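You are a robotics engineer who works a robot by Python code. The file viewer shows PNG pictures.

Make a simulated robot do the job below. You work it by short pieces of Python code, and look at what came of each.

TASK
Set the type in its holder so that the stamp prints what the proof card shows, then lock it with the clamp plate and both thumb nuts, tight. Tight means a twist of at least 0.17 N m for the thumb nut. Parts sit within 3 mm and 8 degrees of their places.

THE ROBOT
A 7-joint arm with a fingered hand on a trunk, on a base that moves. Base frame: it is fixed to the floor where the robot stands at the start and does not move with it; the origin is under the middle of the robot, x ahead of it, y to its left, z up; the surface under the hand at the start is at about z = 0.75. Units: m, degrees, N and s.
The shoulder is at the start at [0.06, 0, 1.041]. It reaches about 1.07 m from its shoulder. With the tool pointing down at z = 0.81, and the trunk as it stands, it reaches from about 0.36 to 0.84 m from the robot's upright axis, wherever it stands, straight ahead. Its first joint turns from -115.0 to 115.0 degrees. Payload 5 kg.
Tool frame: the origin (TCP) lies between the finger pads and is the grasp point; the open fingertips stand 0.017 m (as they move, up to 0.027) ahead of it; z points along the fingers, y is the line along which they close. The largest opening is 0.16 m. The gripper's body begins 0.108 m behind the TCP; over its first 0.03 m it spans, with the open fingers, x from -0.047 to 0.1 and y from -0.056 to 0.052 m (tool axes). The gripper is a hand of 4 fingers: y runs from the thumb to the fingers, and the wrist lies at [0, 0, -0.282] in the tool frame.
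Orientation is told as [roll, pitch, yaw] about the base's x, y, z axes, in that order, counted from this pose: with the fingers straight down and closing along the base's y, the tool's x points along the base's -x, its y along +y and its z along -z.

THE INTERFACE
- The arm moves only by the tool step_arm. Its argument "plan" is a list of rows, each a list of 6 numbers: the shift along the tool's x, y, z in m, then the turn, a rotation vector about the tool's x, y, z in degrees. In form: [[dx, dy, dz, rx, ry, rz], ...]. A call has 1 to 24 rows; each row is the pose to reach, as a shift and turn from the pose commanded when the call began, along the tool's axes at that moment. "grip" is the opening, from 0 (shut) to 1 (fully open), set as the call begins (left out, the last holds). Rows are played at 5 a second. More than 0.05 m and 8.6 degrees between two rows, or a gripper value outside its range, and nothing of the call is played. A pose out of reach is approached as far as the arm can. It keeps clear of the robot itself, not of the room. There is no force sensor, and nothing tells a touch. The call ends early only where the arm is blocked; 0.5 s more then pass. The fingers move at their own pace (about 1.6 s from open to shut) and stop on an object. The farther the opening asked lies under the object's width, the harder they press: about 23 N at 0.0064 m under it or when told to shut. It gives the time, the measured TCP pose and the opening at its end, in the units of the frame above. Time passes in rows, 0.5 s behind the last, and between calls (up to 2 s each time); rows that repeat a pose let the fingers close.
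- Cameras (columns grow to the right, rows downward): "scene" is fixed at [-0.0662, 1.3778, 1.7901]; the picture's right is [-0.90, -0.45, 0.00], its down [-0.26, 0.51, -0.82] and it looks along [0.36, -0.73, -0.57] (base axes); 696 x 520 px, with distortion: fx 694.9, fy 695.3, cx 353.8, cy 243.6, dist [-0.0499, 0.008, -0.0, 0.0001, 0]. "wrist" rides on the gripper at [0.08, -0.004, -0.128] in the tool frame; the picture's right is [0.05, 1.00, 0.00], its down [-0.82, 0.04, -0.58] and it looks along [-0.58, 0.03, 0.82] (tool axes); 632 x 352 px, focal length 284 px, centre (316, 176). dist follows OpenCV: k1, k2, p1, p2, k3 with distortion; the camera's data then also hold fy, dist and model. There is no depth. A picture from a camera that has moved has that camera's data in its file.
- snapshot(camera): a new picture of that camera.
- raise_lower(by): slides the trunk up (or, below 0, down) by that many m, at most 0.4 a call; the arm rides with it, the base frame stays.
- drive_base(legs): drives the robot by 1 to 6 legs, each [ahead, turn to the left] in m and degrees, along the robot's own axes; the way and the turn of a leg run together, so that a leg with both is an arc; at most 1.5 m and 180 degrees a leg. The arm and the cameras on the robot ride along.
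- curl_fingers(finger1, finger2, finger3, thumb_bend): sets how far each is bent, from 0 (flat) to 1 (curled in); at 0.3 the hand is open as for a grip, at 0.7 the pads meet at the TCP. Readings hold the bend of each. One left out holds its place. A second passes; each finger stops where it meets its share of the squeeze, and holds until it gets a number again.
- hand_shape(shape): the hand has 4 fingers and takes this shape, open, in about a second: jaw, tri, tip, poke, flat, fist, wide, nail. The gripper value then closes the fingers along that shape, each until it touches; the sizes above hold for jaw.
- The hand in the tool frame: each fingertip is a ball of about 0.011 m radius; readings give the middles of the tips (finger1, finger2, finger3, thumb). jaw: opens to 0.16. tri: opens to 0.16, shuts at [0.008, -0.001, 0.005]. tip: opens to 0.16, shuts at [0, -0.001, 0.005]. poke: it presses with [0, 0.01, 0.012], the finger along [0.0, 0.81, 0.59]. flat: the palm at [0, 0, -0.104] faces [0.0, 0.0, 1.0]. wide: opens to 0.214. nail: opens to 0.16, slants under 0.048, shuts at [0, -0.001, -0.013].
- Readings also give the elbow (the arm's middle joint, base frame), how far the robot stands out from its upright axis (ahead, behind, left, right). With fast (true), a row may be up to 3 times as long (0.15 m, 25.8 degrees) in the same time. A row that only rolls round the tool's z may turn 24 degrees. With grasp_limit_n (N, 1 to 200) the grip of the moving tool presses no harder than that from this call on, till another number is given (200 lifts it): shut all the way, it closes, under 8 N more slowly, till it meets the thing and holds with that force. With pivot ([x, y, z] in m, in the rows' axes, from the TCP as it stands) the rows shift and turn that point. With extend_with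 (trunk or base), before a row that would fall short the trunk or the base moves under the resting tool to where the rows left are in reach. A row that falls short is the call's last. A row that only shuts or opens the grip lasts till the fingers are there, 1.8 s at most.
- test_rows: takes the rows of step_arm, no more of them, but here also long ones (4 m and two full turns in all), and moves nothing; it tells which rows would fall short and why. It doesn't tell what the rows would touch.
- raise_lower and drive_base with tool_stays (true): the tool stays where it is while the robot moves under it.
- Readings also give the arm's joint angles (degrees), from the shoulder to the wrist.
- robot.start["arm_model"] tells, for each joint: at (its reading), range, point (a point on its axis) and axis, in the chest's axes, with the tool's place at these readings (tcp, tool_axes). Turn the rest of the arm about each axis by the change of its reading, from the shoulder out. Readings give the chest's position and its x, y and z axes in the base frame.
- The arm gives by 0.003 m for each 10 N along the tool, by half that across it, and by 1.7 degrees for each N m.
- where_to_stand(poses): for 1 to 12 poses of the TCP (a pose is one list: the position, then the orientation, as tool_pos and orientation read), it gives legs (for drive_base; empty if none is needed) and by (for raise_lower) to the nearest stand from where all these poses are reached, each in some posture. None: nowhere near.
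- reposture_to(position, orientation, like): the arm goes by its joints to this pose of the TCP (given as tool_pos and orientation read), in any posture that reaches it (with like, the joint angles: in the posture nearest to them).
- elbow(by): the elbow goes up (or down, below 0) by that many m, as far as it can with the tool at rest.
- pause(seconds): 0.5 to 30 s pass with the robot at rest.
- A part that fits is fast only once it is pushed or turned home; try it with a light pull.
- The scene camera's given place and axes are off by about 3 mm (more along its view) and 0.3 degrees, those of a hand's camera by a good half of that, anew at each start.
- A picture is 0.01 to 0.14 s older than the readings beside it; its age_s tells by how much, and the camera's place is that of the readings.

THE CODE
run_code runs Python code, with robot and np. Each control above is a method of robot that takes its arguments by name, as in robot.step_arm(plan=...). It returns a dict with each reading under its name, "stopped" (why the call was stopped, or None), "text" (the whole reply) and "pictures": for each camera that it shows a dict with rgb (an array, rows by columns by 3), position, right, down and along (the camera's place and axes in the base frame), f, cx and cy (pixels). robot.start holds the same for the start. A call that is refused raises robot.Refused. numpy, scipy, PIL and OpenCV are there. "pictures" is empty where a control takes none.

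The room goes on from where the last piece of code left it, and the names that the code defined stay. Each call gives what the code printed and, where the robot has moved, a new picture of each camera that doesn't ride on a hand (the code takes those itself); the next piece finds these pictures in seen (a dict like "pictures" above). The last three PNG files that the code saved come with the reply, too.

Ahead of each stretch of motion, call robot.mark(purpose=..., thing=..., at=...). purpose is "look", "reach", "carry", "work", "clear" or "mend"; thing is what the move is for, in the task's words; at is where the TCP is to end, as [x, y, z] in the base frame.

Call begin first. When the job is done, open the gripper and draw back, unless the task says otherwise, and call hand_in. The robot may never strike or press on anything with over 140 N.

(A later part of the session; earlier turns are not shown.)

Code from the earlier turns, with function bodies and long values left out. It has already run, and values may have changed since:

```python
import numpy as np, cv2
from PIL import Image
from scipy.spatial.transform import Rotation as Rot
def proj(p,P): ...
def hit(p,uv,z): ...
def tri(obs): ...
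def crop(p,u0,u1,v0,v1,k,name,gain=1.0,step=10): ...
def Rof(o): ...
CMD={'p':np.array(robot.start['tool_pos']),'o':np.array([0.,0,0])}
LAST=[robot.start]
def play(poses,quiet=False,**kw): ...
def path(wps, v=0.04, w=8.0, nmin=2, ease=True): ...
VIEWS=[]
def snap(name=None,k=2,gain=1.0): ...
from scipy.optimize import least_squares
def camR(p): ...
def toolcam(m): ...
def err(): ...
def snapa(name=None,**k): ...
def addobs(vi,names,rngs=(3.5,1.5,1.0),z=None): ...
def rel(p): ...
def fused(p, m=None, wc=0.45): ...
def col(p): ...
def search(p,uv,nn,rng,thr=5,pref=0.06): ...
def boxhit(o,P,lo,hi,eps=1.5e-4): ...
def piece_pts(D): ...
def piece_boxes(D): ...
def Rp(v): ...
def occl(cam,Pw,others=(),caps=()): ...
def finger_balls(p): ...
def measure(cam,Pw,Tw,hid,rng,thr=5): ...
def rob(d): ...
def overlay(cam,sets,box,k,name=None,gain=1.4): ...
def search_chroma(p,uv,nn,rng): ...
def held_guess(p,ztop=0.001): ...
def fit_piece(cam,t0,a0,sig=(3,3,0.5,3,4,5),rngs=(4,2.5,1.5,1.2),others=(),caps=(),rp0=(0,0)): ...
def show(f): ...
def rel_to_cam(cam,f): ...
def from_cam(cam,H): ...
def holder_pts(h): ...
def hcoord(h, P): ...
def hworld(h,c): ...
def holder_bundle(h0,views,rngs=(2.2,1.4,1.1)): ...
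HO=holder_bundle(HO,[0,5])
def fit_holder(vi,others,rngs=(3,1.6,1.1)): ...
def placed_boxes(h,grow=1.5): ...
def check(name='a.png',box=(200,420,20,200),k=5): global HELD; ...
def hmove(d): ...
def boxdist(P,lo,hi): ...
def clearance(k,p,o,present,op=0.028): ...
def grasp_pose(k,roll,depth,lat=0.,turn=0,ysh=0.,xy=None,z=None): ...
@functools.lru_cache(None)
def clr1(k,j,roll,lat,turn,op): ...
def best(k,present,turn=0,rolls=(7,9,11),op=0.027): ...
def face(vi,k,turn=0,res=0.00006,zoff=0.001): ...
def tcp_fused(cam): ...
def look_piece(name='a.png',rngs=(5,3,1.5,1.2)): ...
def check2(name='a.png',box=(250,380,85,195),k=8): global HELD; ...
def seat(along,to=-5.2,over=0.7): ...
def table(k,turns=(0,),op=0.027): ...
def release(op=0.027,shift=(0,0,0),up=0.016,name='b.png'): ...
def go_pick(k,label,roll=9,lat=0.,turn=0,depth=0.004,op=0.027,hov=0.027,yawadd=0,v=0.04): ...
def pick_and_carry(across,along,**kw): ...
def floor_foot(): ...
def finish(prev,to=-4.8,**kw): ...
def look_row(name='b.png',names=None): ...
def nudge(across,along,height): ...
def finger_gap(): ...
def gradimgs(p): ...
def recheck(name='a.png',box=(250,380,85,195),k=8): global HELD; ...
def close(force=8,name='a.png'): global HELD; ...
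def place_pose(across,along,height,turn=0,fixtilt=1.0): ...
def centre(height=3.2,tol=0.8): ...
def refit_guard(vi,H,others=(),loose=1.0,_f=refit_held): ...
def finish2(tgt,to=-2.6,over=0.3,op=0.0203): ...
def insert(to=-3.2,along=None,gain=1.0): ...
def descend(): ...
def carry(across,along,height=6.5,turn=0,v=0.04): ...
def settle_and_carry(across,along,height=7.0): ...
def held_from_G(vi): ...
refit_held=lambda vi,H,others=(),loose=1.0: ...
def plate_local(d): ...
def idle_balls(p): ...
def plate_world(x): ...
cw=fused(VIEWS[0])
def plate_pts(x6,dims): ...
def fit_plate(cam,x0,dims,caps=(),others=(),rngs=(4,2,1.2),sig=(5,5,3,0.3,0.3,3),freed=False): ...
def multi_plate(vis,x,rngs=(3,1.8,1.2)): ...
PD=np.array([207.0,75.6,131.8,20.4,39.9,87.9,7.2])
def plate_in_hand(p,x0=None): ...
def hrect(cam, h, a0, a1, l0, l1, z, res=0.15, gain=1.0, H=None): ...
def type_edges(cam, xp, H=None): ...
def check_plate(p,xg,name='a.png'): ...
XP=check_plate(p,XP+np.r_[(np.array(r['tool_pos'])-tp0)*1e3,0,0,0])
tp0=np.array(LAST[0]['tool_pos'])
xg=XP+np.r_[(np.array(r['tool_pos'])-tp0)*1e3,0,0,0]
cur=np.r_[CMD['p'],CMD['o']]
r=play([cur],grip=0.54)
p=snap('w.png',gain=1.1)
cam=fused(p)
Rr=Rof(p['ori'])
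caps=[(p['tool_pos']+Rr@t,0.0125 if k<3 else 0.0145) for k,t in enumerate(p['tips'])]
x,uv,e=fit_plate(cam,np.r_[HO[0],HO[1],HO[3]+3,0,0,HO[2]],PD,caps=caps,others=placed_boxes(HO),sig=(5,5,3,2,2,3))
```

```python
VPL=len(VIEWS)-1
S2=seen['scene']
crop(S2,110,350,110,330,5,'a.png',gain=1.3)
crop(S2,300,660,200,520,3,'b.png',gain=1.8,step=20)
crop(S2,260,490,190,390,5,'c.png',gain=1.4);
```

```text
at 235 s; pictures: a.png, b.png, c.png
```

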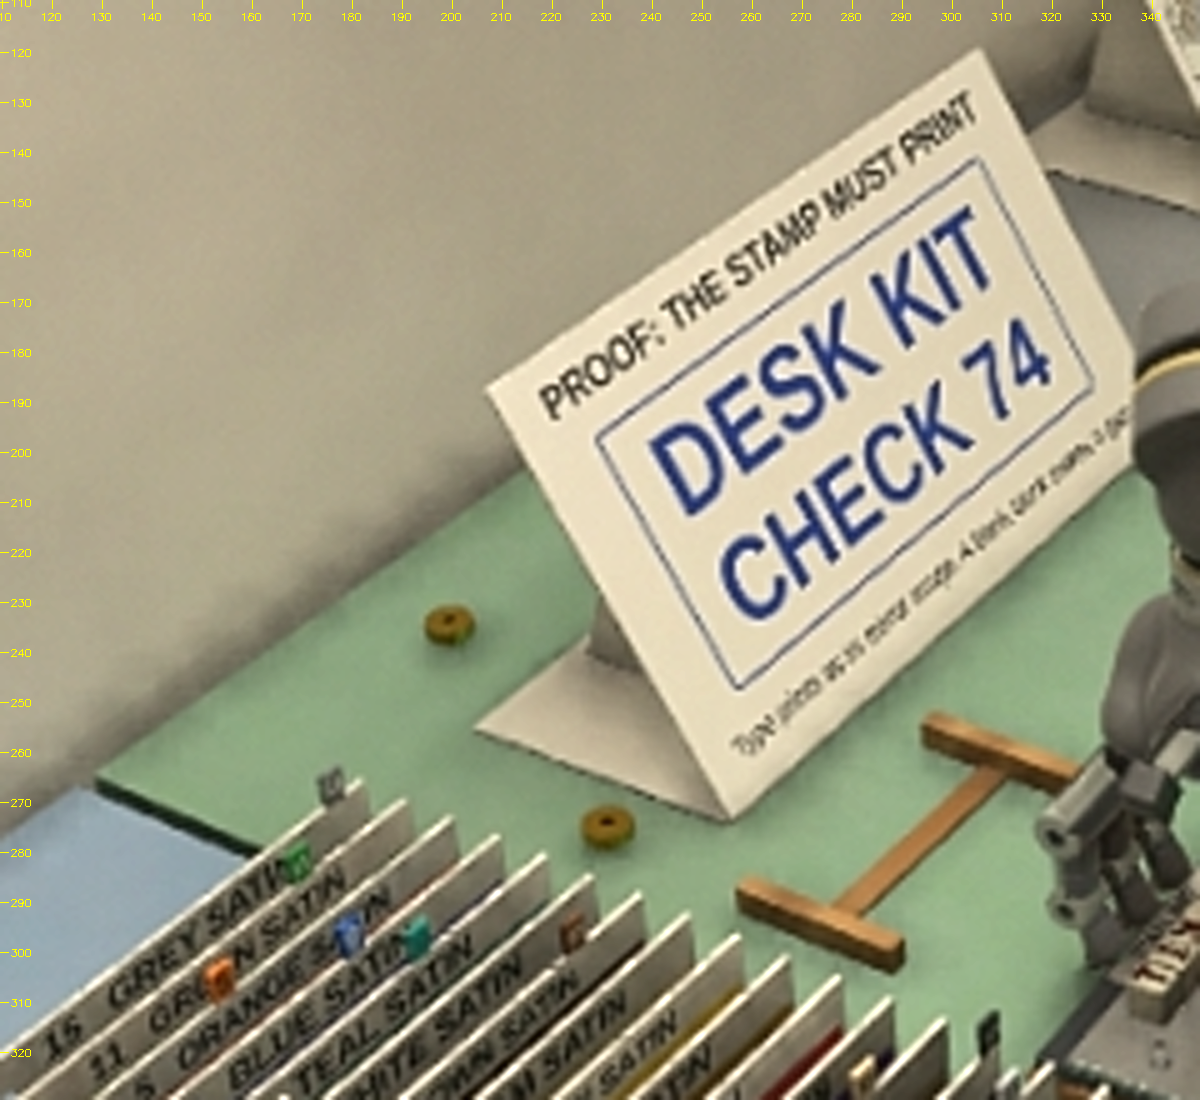

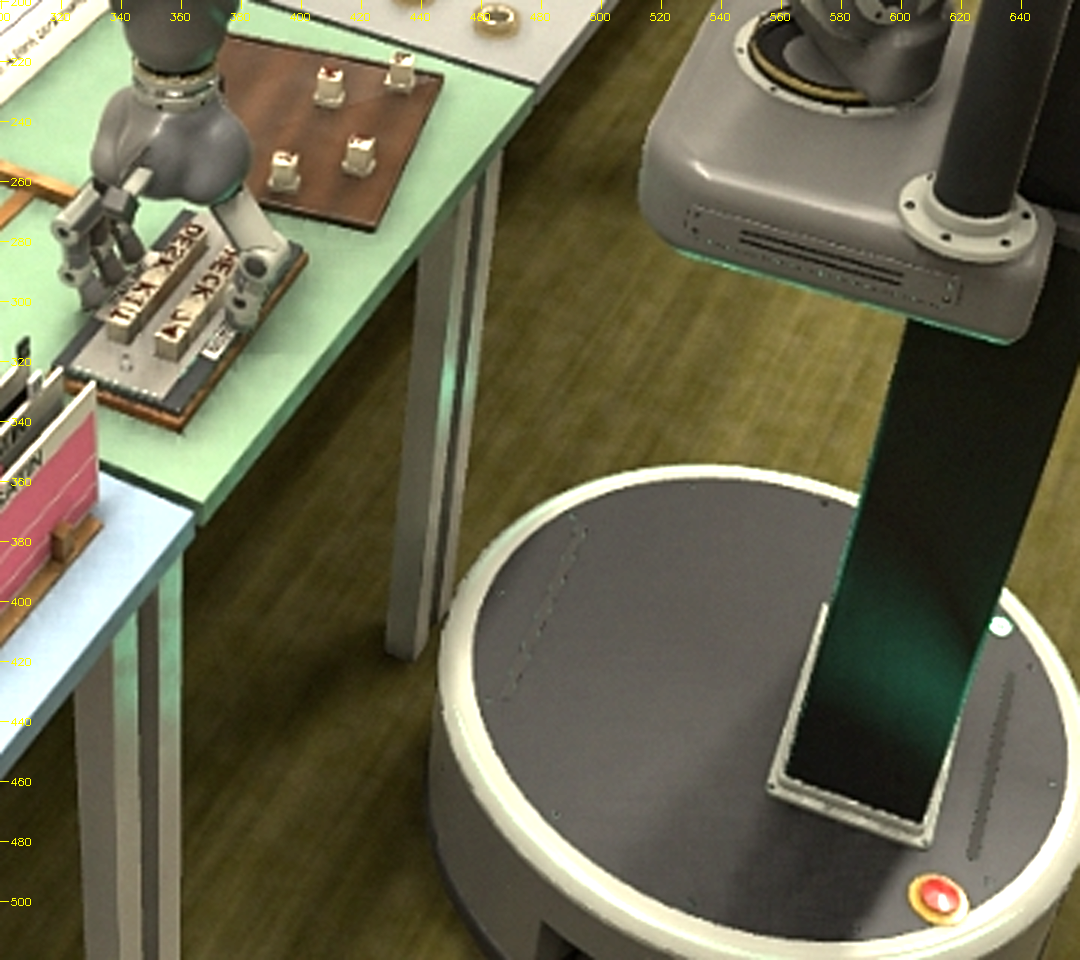

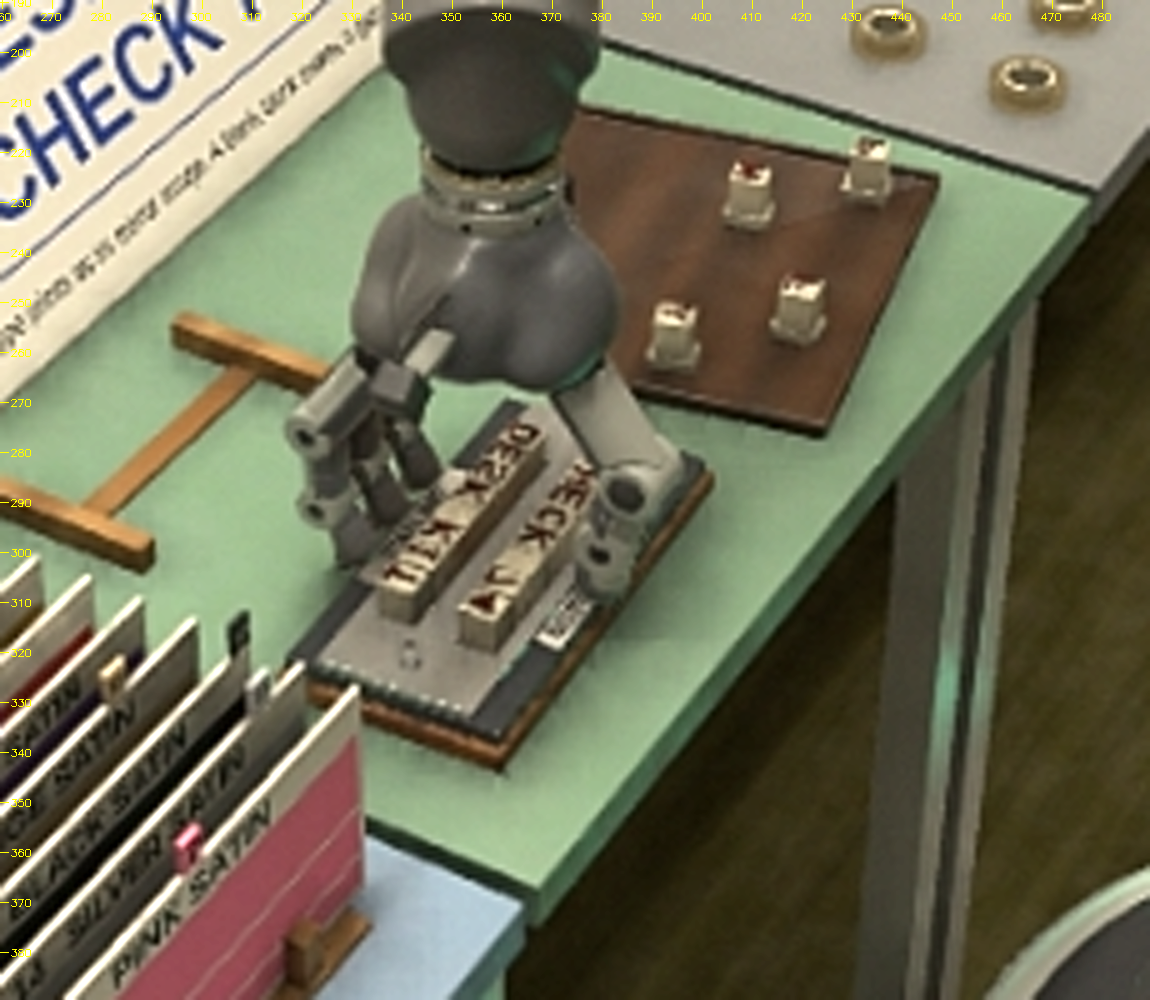

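```python
known=[(hworld(HO,[53,105.7,0]),(316,321.7)),(hworld(HO,[-53,105.7,0]),(360,337.7)),(hworld(HO,[-53,-105.7,0]),(400,281)),(hworld(HO,[53,-105.7,0]),(361.5,269.3)),
 (np.array([0.7865,0.330,0.7635]),(231,274)),(hit(cw,(309,190),0.754),(255.5,273.5)),(hit(cw,(346,280.5),0.752),(129,265))]
pairs=[((299.5,323),(206.5,187)),((35.5,308.5),(305.3,118.7)),((457.5,24),(331,326.5))]
def scam(y):
    q=dict(S2);Rc=Rot.from_rotvec(y[3:6],degrees=True).as_matrix()@camR(S2);q.update(position=S2['position']+y[:3]*1e-3,right=Rc[:,0],down=Rc[:,1],along=Rc[:,2]);return q
def res(y):
    q=scam(y);o=[y[:3]/4,y[3:6]/0.4]+[(proj(q,P)-uv)/0.7 for P,uv in known]
    for k,(a,b) in enumerate(pairs): P=y[6+3*k:9+3*k];o+=[(proj(cw,P)-a)/0.8,(proj(q,P)-b)/0.7]
    return np.concatenate(o)
s_=least_squares(res,np.r_[np.zeros(6),0.85,0.29,0.93,0.85,-0.02,0.93,0.41,0.47,0.87]);print(s_.x.round(3),s_.fun.round(1))
SC=scam(s_.x)
print('nut2',hit(SC,(199.4,233.4),0.7635),'nut1',hit(SC,(231,274),0.7635))
for n,uv,z in [('table far left',(129,265),0.752),('table far',(214,203.5),0.752),('card foot back',(204.5,255),0.754),('strut',(227,240),0.754),('strut2',(238,244),0.754),('near left',(367,367.5),0.752),('near right',(477,228),0.752),('leg foot a',(428.5,416),0),('leg foot b',(437,419.5),0),('leg foot c',(442,411),0),('base rim',(447,420),0.25)]:
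    print(n,hit(SC,uv,z).round(3))
for uv in [(182,265.5),(190.5,269.5),(199.5,273),(209,277),(331,326.5),(320,322)]: print(hit(SC,uv,s_.x[14]).round(3))
print(tri([(fused(VIEWS[135]),(555,25.7)),(cw,(324.3,211)),(fused(VIEWS[136]),(606.2,38))]))
```

```text
[-13.131  -2.048  -0.114   0.34    0.038   0.424   0.859   0.288   0.963
   0.838  -0.133   0.961   0.424   0.46    0.839] [-3.3 -0.5 -0.   0.8  0.1  1.1 -1.5 -1.3 -3.3 -1.7 -0.1  1.4 -2.1 -0.4
 -0.4 -1.5 -0.5  0.4 -1.5 -0.2  0.1 -0.2 -0.1 -0.2 -0.2  0.3 -0.1  0.8
  1.4  6.   9.5  3. ]
nut2 [0.95765303 0.22786283 0.7635    ] nut1 [0.78337013 0.33315745 0.7635    ]
table far left [1.042 0.406 0.752]
table far [1.024 0.076 0.752]
card foot back [0.897 0.289 0.754]
strut [0.884 0.209 0.754]
strut2 [0.848 0.211 0.754]
near left [0.36  0.455 0.752]
near right [ 0.323 -0.139  0.752]
leg foot a [ 0.399 -0.105  0.   ]
leg foot b [ 0.368 -0.103  0.   ]
leg foot c [ 0.366 -0.145  0.   ]
base rim [0.28  0.092 0.25 ]
[0.838 0.434 0.839]
[0.812 0.437 0.839]
[0.786 0.438 0.839]
[0.758 0.44  0.839]
[0.439 0.461 0.839]
[0.465 0.459 0.839]
(array([0.78557019, 0.33033766, 0.7649007 ]), [array([ 0. , -0.4]), array([-0. ,  0.1]), array([-0.5,  0.4])])
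at 235 s; pictures: none, as the robot has not moved
```

```python
crop(VIEWS[0],370,632,0,280,4,'a.png',gain=1.6)
crop(S2,160,350,250,400,6,'b.png',gain=1.4)
am=robot.start['arm_model'];print(am)
```

```text
{'at': [-19.46, 10.2, 19.45, 93.93, -30.55, 91.22, -77.63], 'range': [[-112.0, 112.0], [-18.0, 155.0], [-147.0, 147.0], [2.0, 147.0], [-164.0, 164.0], [-164.0, 164.0], [-172.0, 172.0]], 'point': [[0.06, -0.0001, -0.0999], [0.06, -0.0001, 0.0001], [0.0793, 0.0067, 0.1143], [0.1548, 0.0473, 0.3742], [0.2579, 0.129, 0.3832], [0.4586, 0.2941, 0.3206], [0.4586, 0.2941, 0.2506]], 'axis': [[0.0, 0.0001, -1.0], [-0.3331, 0.9429, 0.0001], [0.167, 0.0589, 0.9842], [-0.6231, 0.7799, 0.0591], [0.7509, 0.6176, -0.2339], [-0.1854, 0.8459, -0.5001], [0.0002, 0.0001, -1.0]], 'slides': [False, False, False, False, False, False, False], 'tcp': [0.4587, 0.2941, 0.0389], 'tool_axes': [[-1.0, 0.0, -0.0002], [0.0, 1.0, 0.0001], [0.0002, 0.0001, -1.0]]}
at 235 s; pictures: a.png, b.png
```

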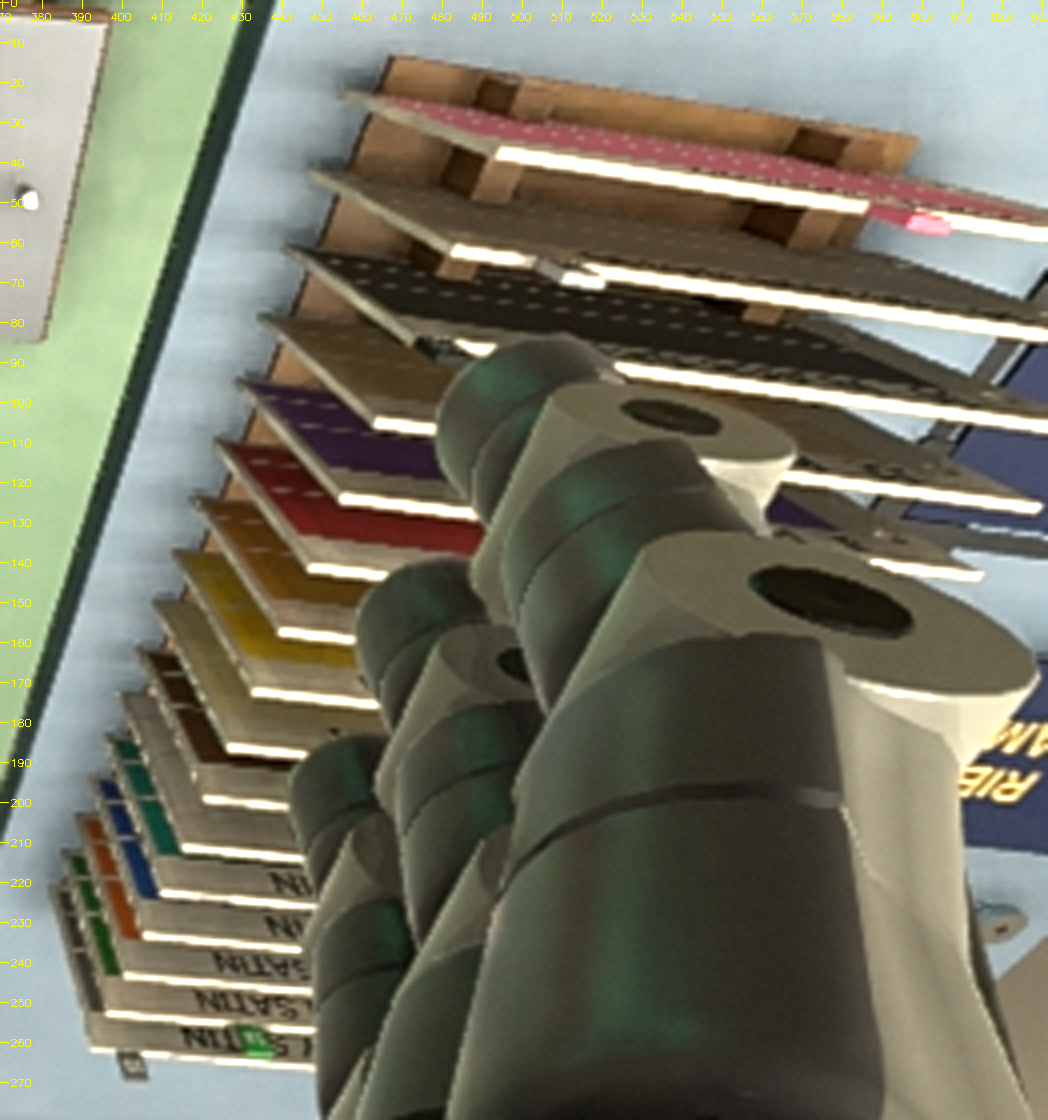

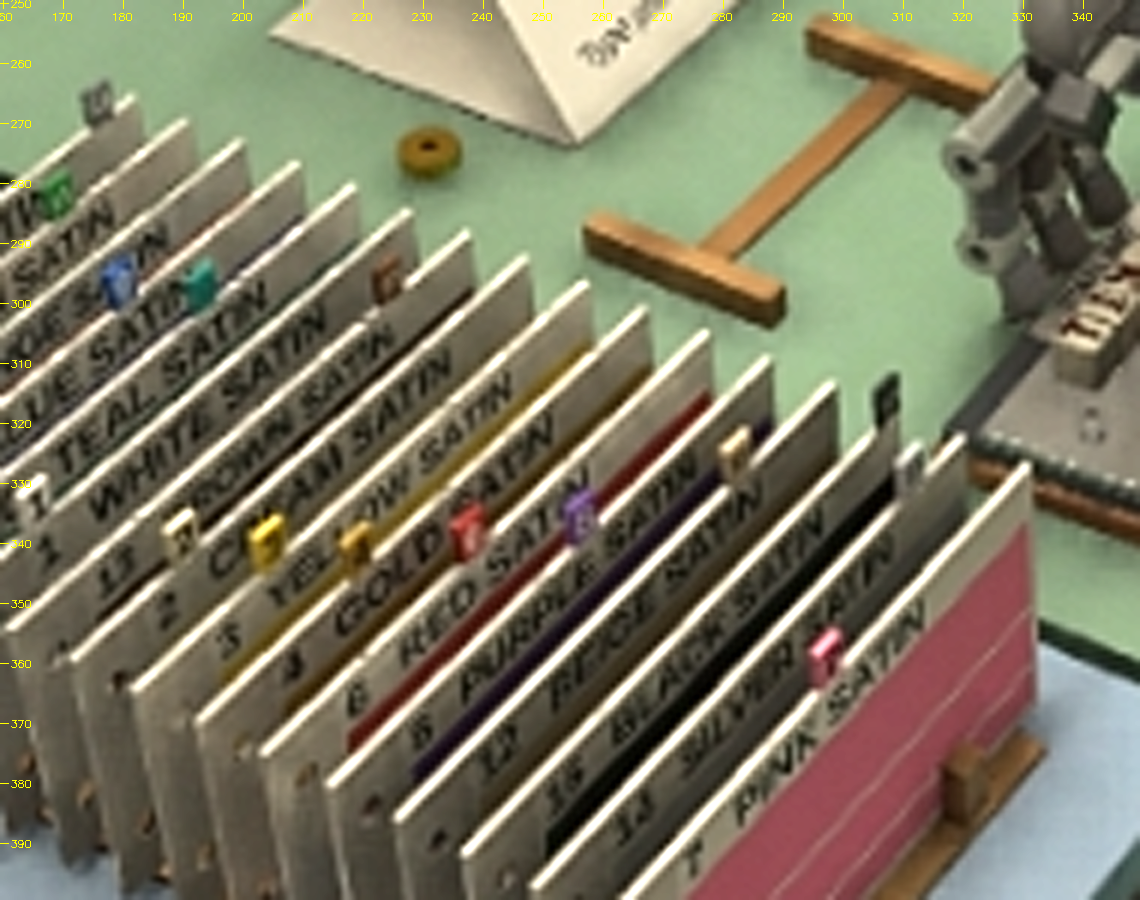

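```python
pairs=[((299.5,323),(206.5,187)),((35.5,308.5),(305.3,118.7)),((494,37.3),(331,326.5)),((392,261.5),(181.5,265.3)),((409.5,222.3),(218.3,280.3))]
s_=least_squares(res,np.r_[np.zeros(6),0.85,0.29,0.93,0.85,-0.02,0.93,0.41,0.47,0.87,0.83,0.46,0.87,0.73,0.46,0.87]);print(s_.x[:6].round(2),s_.x[6:].reshape(-1,3).round(3),s_.fun.round(1))
SC=scam(s_.x)
print('nut2',hit(SC,(199.4,233.4),0.7625),'nut1',hit(SC,(231,274),0.7625))
for n,uv,z in [('table far left',(129,265),0.752),('table far',(214,203.5),0.752),('card foot back',(204.5,255),0.754),('strut',(227,240),0.754),('strut2',(238,244),0.754),('near left',(367,367.5),0.752),('near right',(477,228),0.752),('leg foot a',(428.5,416),0),('leg foot b',(437,419.5),0),('leg foot c',(442,411),0),('base rim',(447,420),0.25)]:
    print(n,hit(SC,uv,z).round(3))
AM={k:np.array(v,float) for k,v in am.items() if k!='slides'}
def fk(q,chest=(0,0,1.04),head=0):
    R=np.eye(3);t=np.zeros(3);pts=[]
    for k in range(7):
        a=AM['axis'][k]/np.linalg.norm(AM['axis'][k]);pts.append(R@AM['point'][k]+t)
        Rk=Rot.from_rotvec(a*(q[k]-AM['at'][k]),degrees=True).as_matrix();t=t+R@(AM['point'][k]-Rk@AM['point'][k]);R=R@Rk
    H=Rp([0,0,head]);c=np.array(chest)
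    return c+H@(R@AM['tcp']+t),H@R@AM['tool_axes'].T,c+np.array(pts)@H.T
r=LAST[0];pp,RR,pts=fk(r['joint angles'],r['chest position'],r['robot x, y, heading'][2]);print(pp,r['tool_pos'],Rot.from_matrix(RR@Rof(r['orientation']).T).as_rotvec(degrees=True),pts[3],r['elbow'])
```

```text
[-1.54 -0.39  0.73  0.37  0.18  0.13] [[ 0.861  0.288  0.962]
 [ 0.838 -0.133  0.961]
 [ 0.427  0.489  0.867]
 [ 0.817  0.459  0.864]
 [ 0.713  0.466  0.865]] [-0.4 -0.1  0.2  0.9  0.5  0.3  0.4 -0.7 -1.1 -1.2  1.5  1.5 -0.8 -0.3
  0.4 -1.1  0.4  0.8 -1.5  0.4 -0.   0.   0.   0.  -0.1  0.2 -0.1  0.4
  0.1  0.3  0.4  0.1 -0.   0.2  0.1  0.2 -0.   0.2  0.1  0.2]
nut2 [0.95927697 0.22627979 0.7625    ] nut1 [0.78619152 0.33181978 0.7625    ]
table far left [1.043 0.405 0.752]
table far [1.023 0.076 0.752]
card foot back [0.898 0.289 0.754]
strut [0.885 0.209 0.754]
strut2 [0.849 0.211 0.754]
near left [0.363 0.455 0.752]
near right [ 0.323 -0.137  0.752]
leg foot a [ 0.398 -0.103  0.   ]
leg foot b [ 0.367 -0.102  0.   ]
leg foot c [ 0.365 -0.143  0.   ]
base rim [0.28  0.094 0.25 ]
[0.46036013 0.30086524 0.79117193] [0.4613, 0.2999, 0.7922] [ 0.00416047 -0.12427234 -0.00099481] [0.23860575 0.13767619 1.3563267 ] [0.2412, 0.1392, 1.3578]
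at 235 s; pictures: none, as the robot has not moved
```

```python
rim=np.array([(446,420),(452,395),(480,369),(510,357),(535,354),(560,356),(585,364),(640,399),(660,425),(666,455),(655,490),(630,512),(500,500),(465,470),(450,445)])
for z in (0.18,0.22,0.26,0.30,0.34):
    P=hit(SC,rim,z);print(z,np.linalg.norm(P[:,:2],axis=1).round(3))
print(np.degrees(np.arctan2(P[:,1],P[:,0])).round())
crop(S2,420,696,320,520,4,'a.png',gain=1.8,step=20)
v=VIEWS[134];crop(v,0,240,0,352,3,'b.png',gain=2.5,step=20)
# a view from over the tray that shows the floor under the table edge
crop(VIEWS[1],0,632,0,352,2,'c.png',gain=2.0,step=40);
```

```text
0.18 [0.301 0.323 0.344 0.365 0.377 0.384 0.38  0.368 0.356 0.328 0.294 0.269
 0.24  0.261 0.282]
0.22 [0.298 0.309 0.315 0.327 0.335 0.341 0.337 0.332 0.328 0.311 0.292 0.28
 0.266 0.278 0.289]
0.26 [0.299 0.298 0.288 0.29  0.294 0.297 0.293 0.298 0.303 0.298 0.294 0.294
 0.293 0.297 0.3  ]
0.3 [0.304 0.291 0.265 0.255 0.253 0.254 0.25  0.266 0.281 0.289 0.3   0.31
 0.32  0.318 0.314]
0.34 [0.313 0.29  0.246 0.223 0.214 0.21  0.207 0.237 0.264 0.284 0.31  0.329
 0.348 0.34  0.33 ]
[  33.   16.  -12.  -38.  -58.  -78.  -98. -145. -166.  174.  151.  133.
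   80.   61.   47.]
at 235 s; pictures: a.png, b.png, c.png
```

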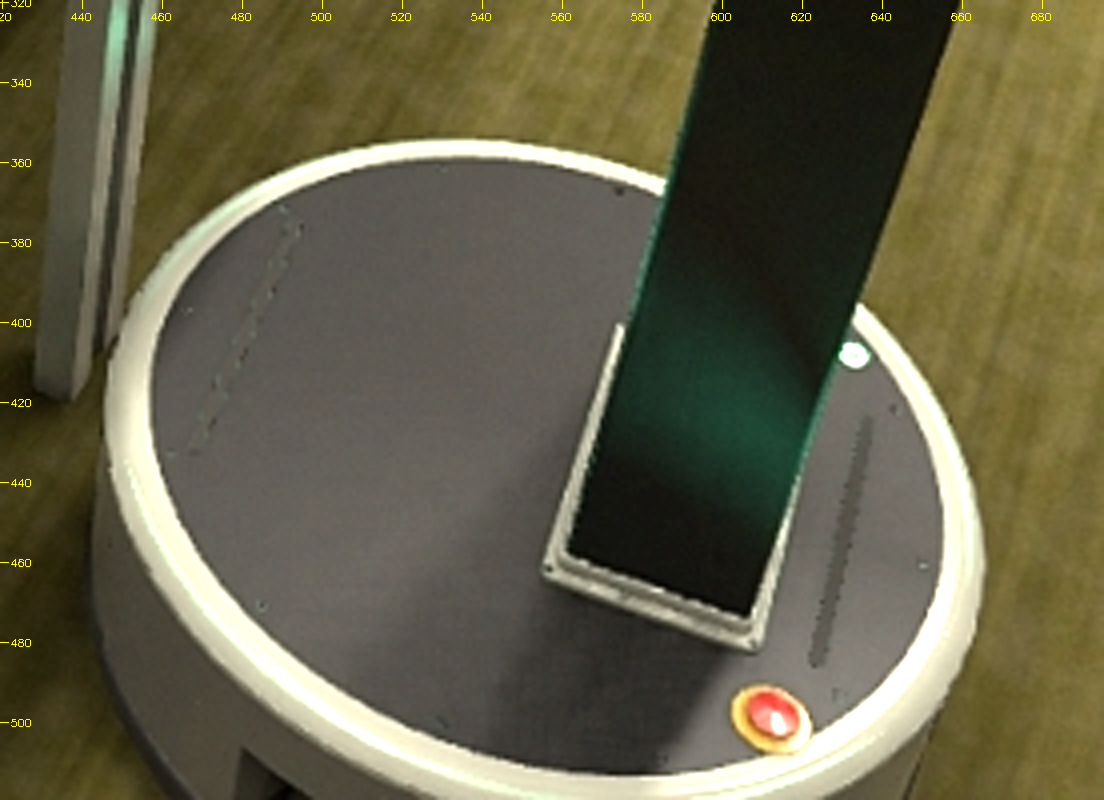

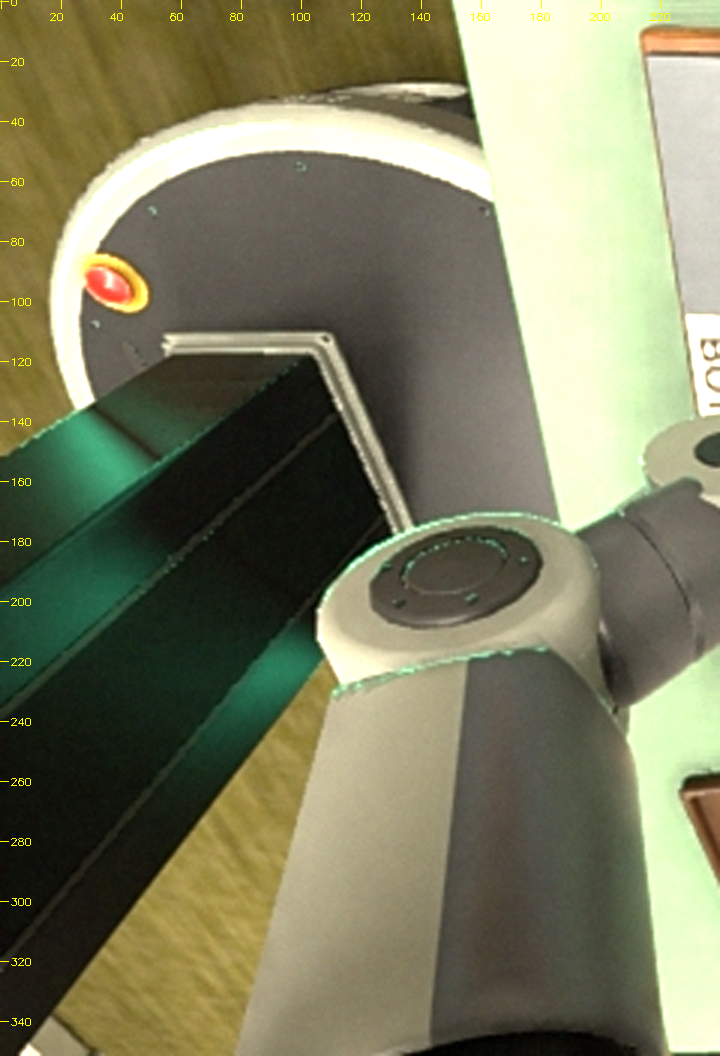

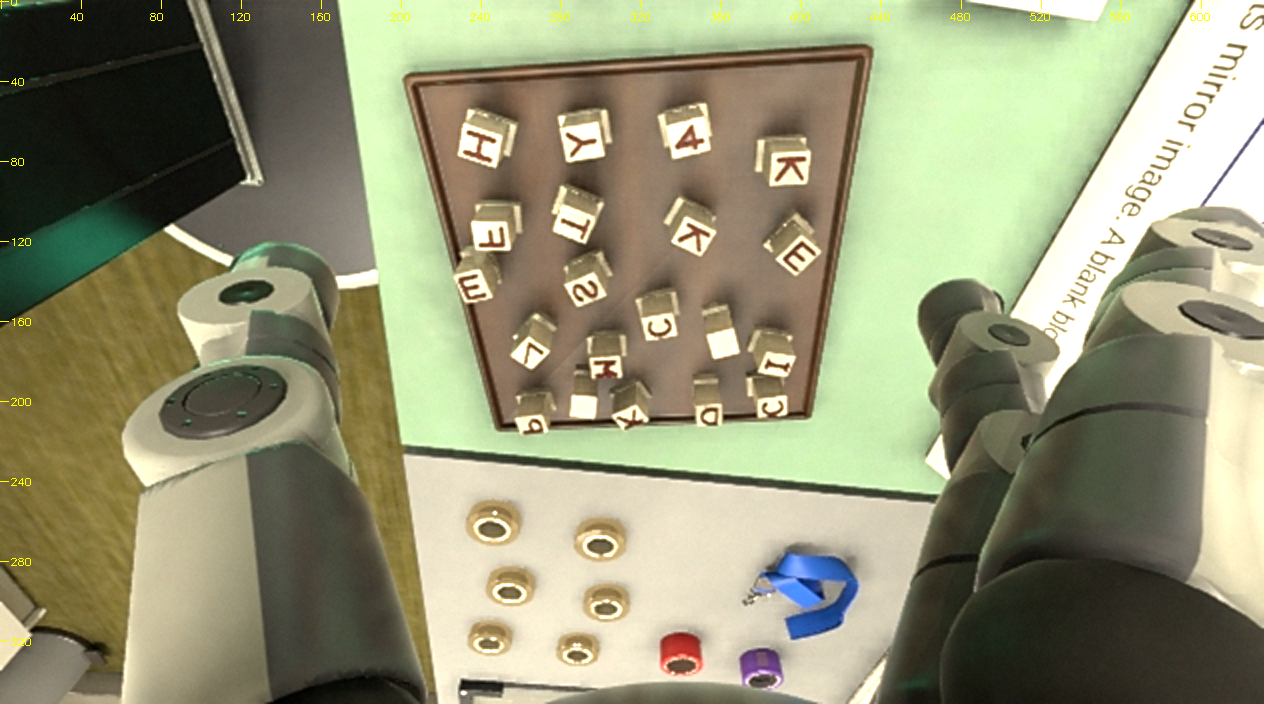

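```python
print([hit(fused(VIEWS[134]),(130,28),z).round(3) for z in (0.08,0.12,0.16)])
def ik(p,o,q0,base=(0,0,0),cz=1.04,wq=0.02):
    Rt=Rof(o);lo,hi=AM['range'].T
    def res(q):
        pp,RR,_=fk(q,(base[0],base[1],cz),base[2]);return np.r_[(pp-p)*1e3,Rot.from_matrix(RR@Rt.T).as_rotvec(degrees=True)*3,(q[2]-q0[2])*wq]
    s=least_squares(res,np.clip(q0,lo+0.1,hi-0.1),bounds=(lo,hi));return s.x,np.linalg.norm(s.fun[:6])
q0=np.array(LAST[0]['joint angles'])
SM=hworld(HO,[0.4,-88.2,0]);SP=hworld(HO,[0.4,88.2,0]);print(SM,SP)
for base in [(0.06,0.15,68),(0.06,0.15,0),(0.15,0.15,0)]:
    for n,p_,o in [('nut1',[0.786,0.331,0.772],[3.5,-10,-65]),('stud-',SM+[0,0,0.025],[3.5,-10,-91]),('stud-',SM+[0,0,0.025],[3.5,0,-91]),('stud+',SP+[0,0,0.025],[3.5,0,-91]),('stud+',SP+[0,0,0.025],[3.5,0,89]),('nut2',[0.959,0.226,0.772],[3.5,0,-4])]:
        qq=q0.copy();az=np.degrees(np.arctan2(p_[1]-base[1],p_[0]-base[0]));qq[0]=base[2]-az;qq[6]=np.clip(-o[2]+az-104,-170,170)
        q,e=ik(np.array(p_),o,qq,base);print(base,n,o,q.round(),round(e,1))
```

```text
[array([-0.003,  0.29 ,  0.08 ]), array([0.017, 0.296, 0.12 ]), array([0.038, 0.302, 0.16 ])]
[0.45796035 0.20361625 0.7715    ] [0.46223941 0.37996434 0.7715    ]
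(0.06, 0.15, 68) nut1 [3.5, -10, -65] [ 54.  54.  -1.  69. -27.  60. -21.] 0.0
(0.06, 0.15, 68) stud- [3.5, -10, -91] [ 60.  16.  -1. 136. -30.  32.  20.] 0.0
(0.06, 0.15, 68) stud- [3.5, 0, -91] [ 68.  15.  -1. 137.  -7.  29.  -7.] 0.0
(0.06, 0.15, 68) stud+ [3.5, 0, -91] [ 42.  19.  -1. 130. -11.  33.  21.] 0.0
(0.06, 0.15, 68) stud+ [3.5, 0, 89] [  44.   22.   -1.  124.   -8.   43. -169.] 0.0
(0.06, 0.15, 68) nut2 [3.5, 0, -4] [  68.   84.   -0.   12.  -20.   84. -110.] 47.9
(0.06, 0.15, 0) nut1 [3.5, -10, -65] [-20.  51.  -1.  75. -27.  58. -14.] 0.0
(0.06, 0.15, 0) stud- [3.5, -10, -91] [-19.  13.  -1. 140. -31.  33.  30.] 0.0
(0.06, 0.15, 0) stud- [3.5, 0, -91] [-10.  11.  -1. 142.  -8.  27.   5.] 0.0
(0.06, 0.15, 0) stud+ [3.5, 0, -91] [-36.  19.  -1. 130. -12.  33.  31.] 0.0
(0.06, 0.15, 0) stud+ [3.5, 0, 89] [ -33.   22.   -1.  125.   -7.   42. -160.] 0.0
(0.06, 0.15, 0) nut2 [3.5, 0, -4] [  -4.   83.   -1.   12.  -22.   91. -109.] 29.3
(0.15, 0.15, 0) nut1 [3.5, -10, -65] [-23.  41.  -1.  96. -27.  47.  -5.] 0.0
(0.15, 0.15, 0) stud- [3.5, -10, -91] [-24.   9.  -0. 147. -29.  38.  32.] 22.0
(0.15, 0.15, 0) stud- [3.5, 0, -91] [-11.   8.   2. 147. -11.  35.   7.] 30.2
(0.15, 0.15, 0) stud+ [3.5, 0, -91] [-45.  12.  -1. 142. -13.  28.  43.] 0.0
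(0.15, 0.15, 0) stud+ [3.5, 0, 89] [ -41.   14.   -1.  138.   -4.   36. -152.] 0.0
(0.15, 0.15, 0) nut2 [3.5, 0, -4] [  -5.   66.   -1.   45.  -18.   81. -106.] 0.0
at 235 s; pictures: none, as the robot has not moved
```

```python
robot.mark(purpose='clear',thing='clamp plate',at=[0.48,0.31,0.86])
r=play(path([[0.4616,0.2995,0.825,0,0,-91.5],[0.48,0.31,0.86,1,-2,-88]],v=0.03))
robot.mark(purpose='reach',thing='thumb nut',at=[0.786,0.331,0.772])
r=robot.hand_shape(shape='tip');LAST[0]=r
r=robot.drive_base(legs=[[0,56],[0.09,0]],tool_stays=True);LAST[0]=r
print(r['text'])
p=snap('w.png',gain=1.2)
```

```text
t 236.0 pos [0.4802, 0.3103, 0.8583] ori [0.8, -1.9, -88.0] open 0.086 stop None | cmd [0.48 0.31 0.86] [  1.  -2. -88.]
   tips [[0.0301, 0.0528, 0.0059], [0.0001, 0.0536, 0.0067], [-0.0298, 0.053, 0.0059], [0.0, -0.0564, 0.0037]] J [-38.5, 25.9, -1.2, 105.6, -17.2, 57.2, 21.5]
t: 246.9
tool_pos: [0.481, 0.3109, 0.8585]
orientation: [1.0, -2.0, -88.0]
opening: 0.16
shape: tip
bend: [0.02, 0.3, 0.02, 0.29]
fingertips: [[0.0302, 0.124, -0.0149], [0.0007, 0.0905, 0.0065], [-0.0302, 0.1238, -0.0148], [0.0, -0.0932, 0.0041]]
joint angles: [6.3, 16.7, -23.7, 122.1, -6.5, 49.6, 5.7]
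elbow: [0.1947, 0.2233, 1.4002]
trunk travel left (down, up): [-0.65, 0.34]
robot x, y, heading: [0.0529, 0.0686, 54.5]
stands out: [0.559, 0.302, 0.345, 0.346]
chest position: [0.0536, 0.0743, 1.0402]
chest axes: [[0.579, 0.8153, -0.0006], [-0.8153, 0.579, 0.0], [0.0003, 0.0005, 1.0]]
at 247 s; pictures: scene, w.png
```

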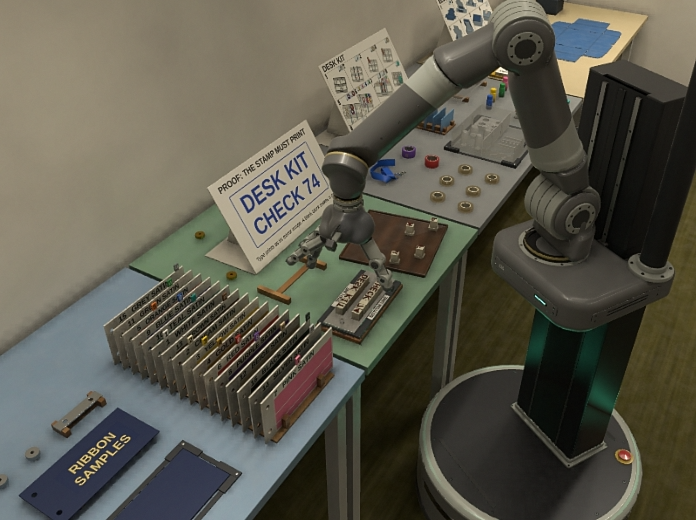

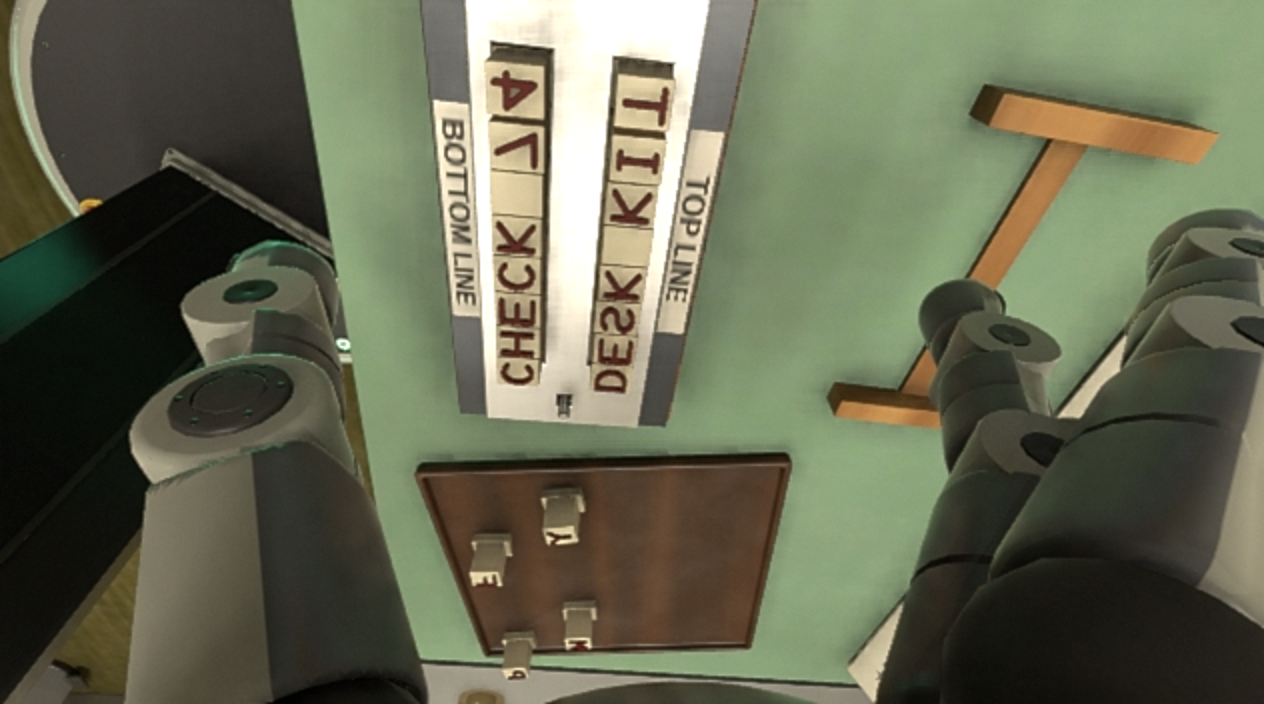

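```python
cam=fused(VIEWS[-1])
x,uv,e=fit_plate(cam,np.r_[HO[0],HO[1],HO[3]+4,0,0,HO[2]],PD,others=placed_boxes(HO));print('plate',hcoord(HO,x[:3]*1e-3).round(2),x[3:6].round(2),e.std().round(2),len(e))
print(tcp_fused(cam)[0],LAST[0]['tool_pos'])
def hand_spheres(op=0.036,idle=(0.124,-0.015)):
    S=[];h=op/2
    def chain(pts,rs,n=4):
        for a,b,ra,rb in zip(pts[:-1],pts[1:],rs[:-1],rs[1:]):
            for f in np.linspace(0,1,n): S.append(np.r_[np.array(a)*(1-f)+np.array(b)*f,ra*(1-f)+rb*f])
    chain([(0,h+0.010,0.006),(0,h+0.029,-0.011),(0,0.047+0.7*h,-0.052),(0,0.04,-0.105)],[0.011,0.014,0.017,0.018])
    chain([(0,-h-0.013,0.004),(0,-h-0.023,-0.017),(0,-0.048-0.75*h,-0.053),(0,-0.035,-0.11)],[0.0135,0.016,0.023,0.024])
    for sx in (-0.03,0.03): chain([(sx,idle[0],idle[1]),(sx,0.087,-0.065),(sx,0.04,-0.105)],[0.012,0.017,0.017],5)
    for X in (-0.027,0,0.03):
        for Y in (-0.036,-0.012,0.012,0.032):
            for Z in (-0.126,-0.145,-0.165): S.append([X,Y,Z,0.021])
    for X in (0.06,0.085):
        for Y in (-0.012,0.004):
            for Z in (-0.121,-0.14): S.append([X,Y,Z,0.017])
    chain([(0,0,-0.19),(0,0,-0.23),(0,0,-0.28),(0,0,-0.31)],[0.042,0.045,0.062,0.062])
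    return np.array(S)
C0=np.array([0.740,0.296,0.754]);Cu=np.array([0.861,0.288,0.962])-C0;Cv=np.array([0.838,-0.133,0.961])-[0.861,0.288,0.962]
def d_par(P,O,U,V):
    a=np.clip((P-O)@U/(U@U),0,1);b=np.clip((P-O)@V/(V@V),0,1);return np.linalg.norm(P-O-a[:,None]*U-b[:,None]*V,axis=1)
def d_box(P,c,ang,half):
    q=np.abs((P-c)@Rp([0,0,ang]))-half;return np.linalg.norm(np.maximum(q,0),axis=1)+np.minimum(q.max(1),0)
def clearance(poses,S):
    out={}
    for i,q in enumerate(poses):
        P=np.asarray(q[:3])+S[:,:3]@Rof(q[3:]).T
        D={'card':d_par(P,C0,Cu,Cv),'strut':d_par(P,np.array([0.885,0.209,0.754]),np.array([-0.064,0,0.15]),np.array([-0.015,-0.25,0])),'foot':d_par(P,C0,np.array([0.158,-0.008,0]),Cv),
           'rack':d_box(P,np.array([0.630,0.574,0.81]),-4.2,np.array([0.205,0.10,0.057])),'wall':(1.032+0.061*(P[:,1]-0.226)-P[:,0])*0.998}
        for k,d in D.items():
            d=d-S[:,3];j=d.argmin()
            if k not in out or d[j]<out[k][0]: out[k]=(round(float(d[j]),4),i,S[j,:3].round(3).tolist())
    return out
N1=np.array([0.7865,0.3305,0.7625])
for o in ([3.5,0,-60],[3.5,-6,-60],[3.5,-10,-65],[3.5,-10,-72],[3.5,-8,-65],[3.5,-8,-55]):
    print(o,clearance([np.r_[N1[:2],z,o] for z in (0.772,0.79,0.81)],hand_spheres()))
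```

```text
plate [0.09 0.35 3.83] [-0.17 -0.09 -1.58] 0.26 185
[0.48038602 0.31120048 0.85836967] [0.481, 0.3109, 0.8585]
[3.5, 0, -60] {'card': (0.0004, 0, [0.0, -0.041, -0.017]), 'strut': (0.0754, 0, [-0.027, -0.012, -0.126]), 'foot': (0.01, 0, [0.0, -0.031, 0.004]), 'rack': (0.0458, 0, [0.03, 0.096, -0.053]), 'wall': (0.1204, 2, [-0.03, 0.124, -0.015])}
[3.5, -6, -60] {'card': (0.0019, 0, [0.0, -0.041, -0.017]), 'strut': (0.0884, 0, [-0.027, -0.012, -0.126]), 'foot': (0.0096, 0, [0.0, -0.031, 0.004]), 'rack': (0.0384, 0, [0.085, 0.004, -0.121]), 'wall': (0.1218, 2, [-0.03, 0.124, -0.015])}
[3.5, -10, -65] {'card': (0.0055, 0, [0.0, -0.038, -0.01]), 'strut': (0.0989, 0, [-0.027, -0.012, -0.126]), 'foot': (0.0113, 0, [0.0, -0.031, 0.004]), 'rack': (0.0257, 0, [0.085, 0.004, -0.121]), 'wall': (0.1192, 2, [-0.03, 0.124, -0.015])}
[3.5, -10, -72] {'card': (0.0101, 0, [0.0, -0.038, -0.01]), 'strut': (0.101, 0, [-0.027, 0.012, -0.126]), 'foot': (0.0142, 0, [0.0, -0.031, 0.004]), 'rack': (0.0199, 0, [0.085, 0.004, -0.121]), 'wall': (0.1157, 2, [-0.03, 0.124, -0.015])}
[3.5, -8, -65] {'card': (0.0053, 0, [0.0, -0.038, -0.01]), 'strut': (0.0944, 0, [-0.027, -0.012, -0.126]), 'foot': (0.0114, 0, [0.0, -0.031, 0.004]), 'rack': (0.0297, 0, [0.085, 0.004, -0.121]), 'wall': (0.1187, 0, [-0.03, 0.124, -0.015])}
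[3.5, -8, -55] {'card': (-0.0012, 0, [0.0, -0.041, -0.017]), 'strut': (0.089, 0, [-0.027, -0.036, -0.126]), 'foot': (0.0077, 0, [0.0, -0.031, 0.004]), 'rack': (0.0308, 0, [0.03, 0.096, -0.053]), 'wall': (0.1267, 2, [-0.03, 0.124, -0.015])}
at 247 s; pictures: none, as the robot has not moved
```

```python
S=hand_spheres()
for pit in (-6,-8,-10,-12):
    for yaw in (-72,-78,-84,-90,-96):
        cl=clearance([np.r_[N1[:2],z,3.5,pit,yaw] for z in (0.772,0.79,0.81)],S);print(pit,yaw,cl['card'],cl['rack'][0],cl['foot'][0])
```

```text
-6 -72 (0.0096, 0, [0.0, -0.038, -0.01]) 0.0288 0.0145
-6 -78 (0.0118, 1, [-0.03, 0.04, -0.105]) 0.0253 0.0173
-6 -84 (0.0082, 1, [-0.03, 0.04, -0.105]) 0.0229 0.0202
-6 -90 (0.004, 2, [-0.03, 0.052, -0.095]) 0.0214 0.0232
-6 -96 (-0.0008, 2, [-0.03, 0.052, -0.095]) 0.0201 0.0263
-8 -72 (0.0098, 0, [0.0, -0.038, -0.01]) 0.0242 0.0144
-8 -78 (0.0138, 0, [0.0, -0.038, -0.01]) 0.0206 0.0171
-8 -84 (0.0119, 0, [-0.03, 0.04, -0.105]) 0.0181 0.02
-8 -90 (0.0075, 2, [-0.03, 0.052, -0.095]) 0.0165 0.023
-8 -96 (0.0028, 2, [-0.03, 0.052, -0.095]) 0.0153 0.0261
-10 -72 (0.0101, 0, [0.0, -0.038, -0.01]) 0.0199 0.0142
-10 -78 (0.0139, 0, [0.0, -0.034, -0.003]) 0.0161 0.017
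-10 -84 (0.0156, 0, [-0.03, 0.04, -0.105]) 0.0134 0.0199
-10 -90 (0.011, 2, [-0.03, 0.052, -0.095]) 0.0118 0.0228
-10 -96 (0.0063, 2, [-0.03, 0.052, -0.095]) 0.0106 0.0259
-12 -72 (0.0103, 0, [0.0, -0.038, -0.01]) 0.0159 0.0141
-12 -78 (0.014, 0, [0.0, -0.034, -0.003]) 0.0119 0.0168
-12 -84 (0.0175, 0, [0.0, -0.034, -0.003]) 0.009 0.0197
-12 -90 (0.0146, 2, [-0.03, 0.052, -0.095]) 0.0073 0.0227
-12 -96 (0.0098, 2, [-0.03, 0.052, -0.095]) 0.0062 0.0257
at 247 s; pictures: none, as the robot has not moved
```

```python
o1=[3.5,-8,-78]
off=Rof(o1)@np.array([0,0,0.005])
ps=path([[0.62,0.335,0.848,2.5,-6,-79],[0.74,0.335,0.822,3.5,-8,-78],np.r_[N1[:2]-off[:2],0.797,o1]],v=0.035)
print(clearance(ps[3:],hand_spheres(0.04)),len(ps))
r=play(ps,grip=0.235)
p=snap('w.png',gain=1.2)
```

```text
{'card': (0.016, 7, [0.0, -0.033, 0.004]), 'strut': (0.0977, 7, [-0.03, 0.04, -0.105]), 'foot': (0.0331, 7, [0.0, -0.033, 0.004]), 'rack': (0.0345, 7, [0.085, 0.004, -0.121]), 'wall': (0.1144, 7, [-0.03, 0.124, -0.015])} 11
t 250.3 pos [0.7883, 0.3331, 0.7974] ori [3.5, -7.9, -78.2] open 0.0381 stop None | cmd [0.7861 0.3311 0.797 ] [  3.5  -8.  -78. ]
   tips [[0.03, 0.125, -0.0155], [-0.0002, 0.0287, 0.0055], [-0.0301, 0.1229, -0.0134], [-0.0005, -0.0312, 0.005]] J [25.2, 59.3, -19.5, 58.1, -10.8, 72.9, -17.2]
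at 250 s; pictures: scene, w.png
```

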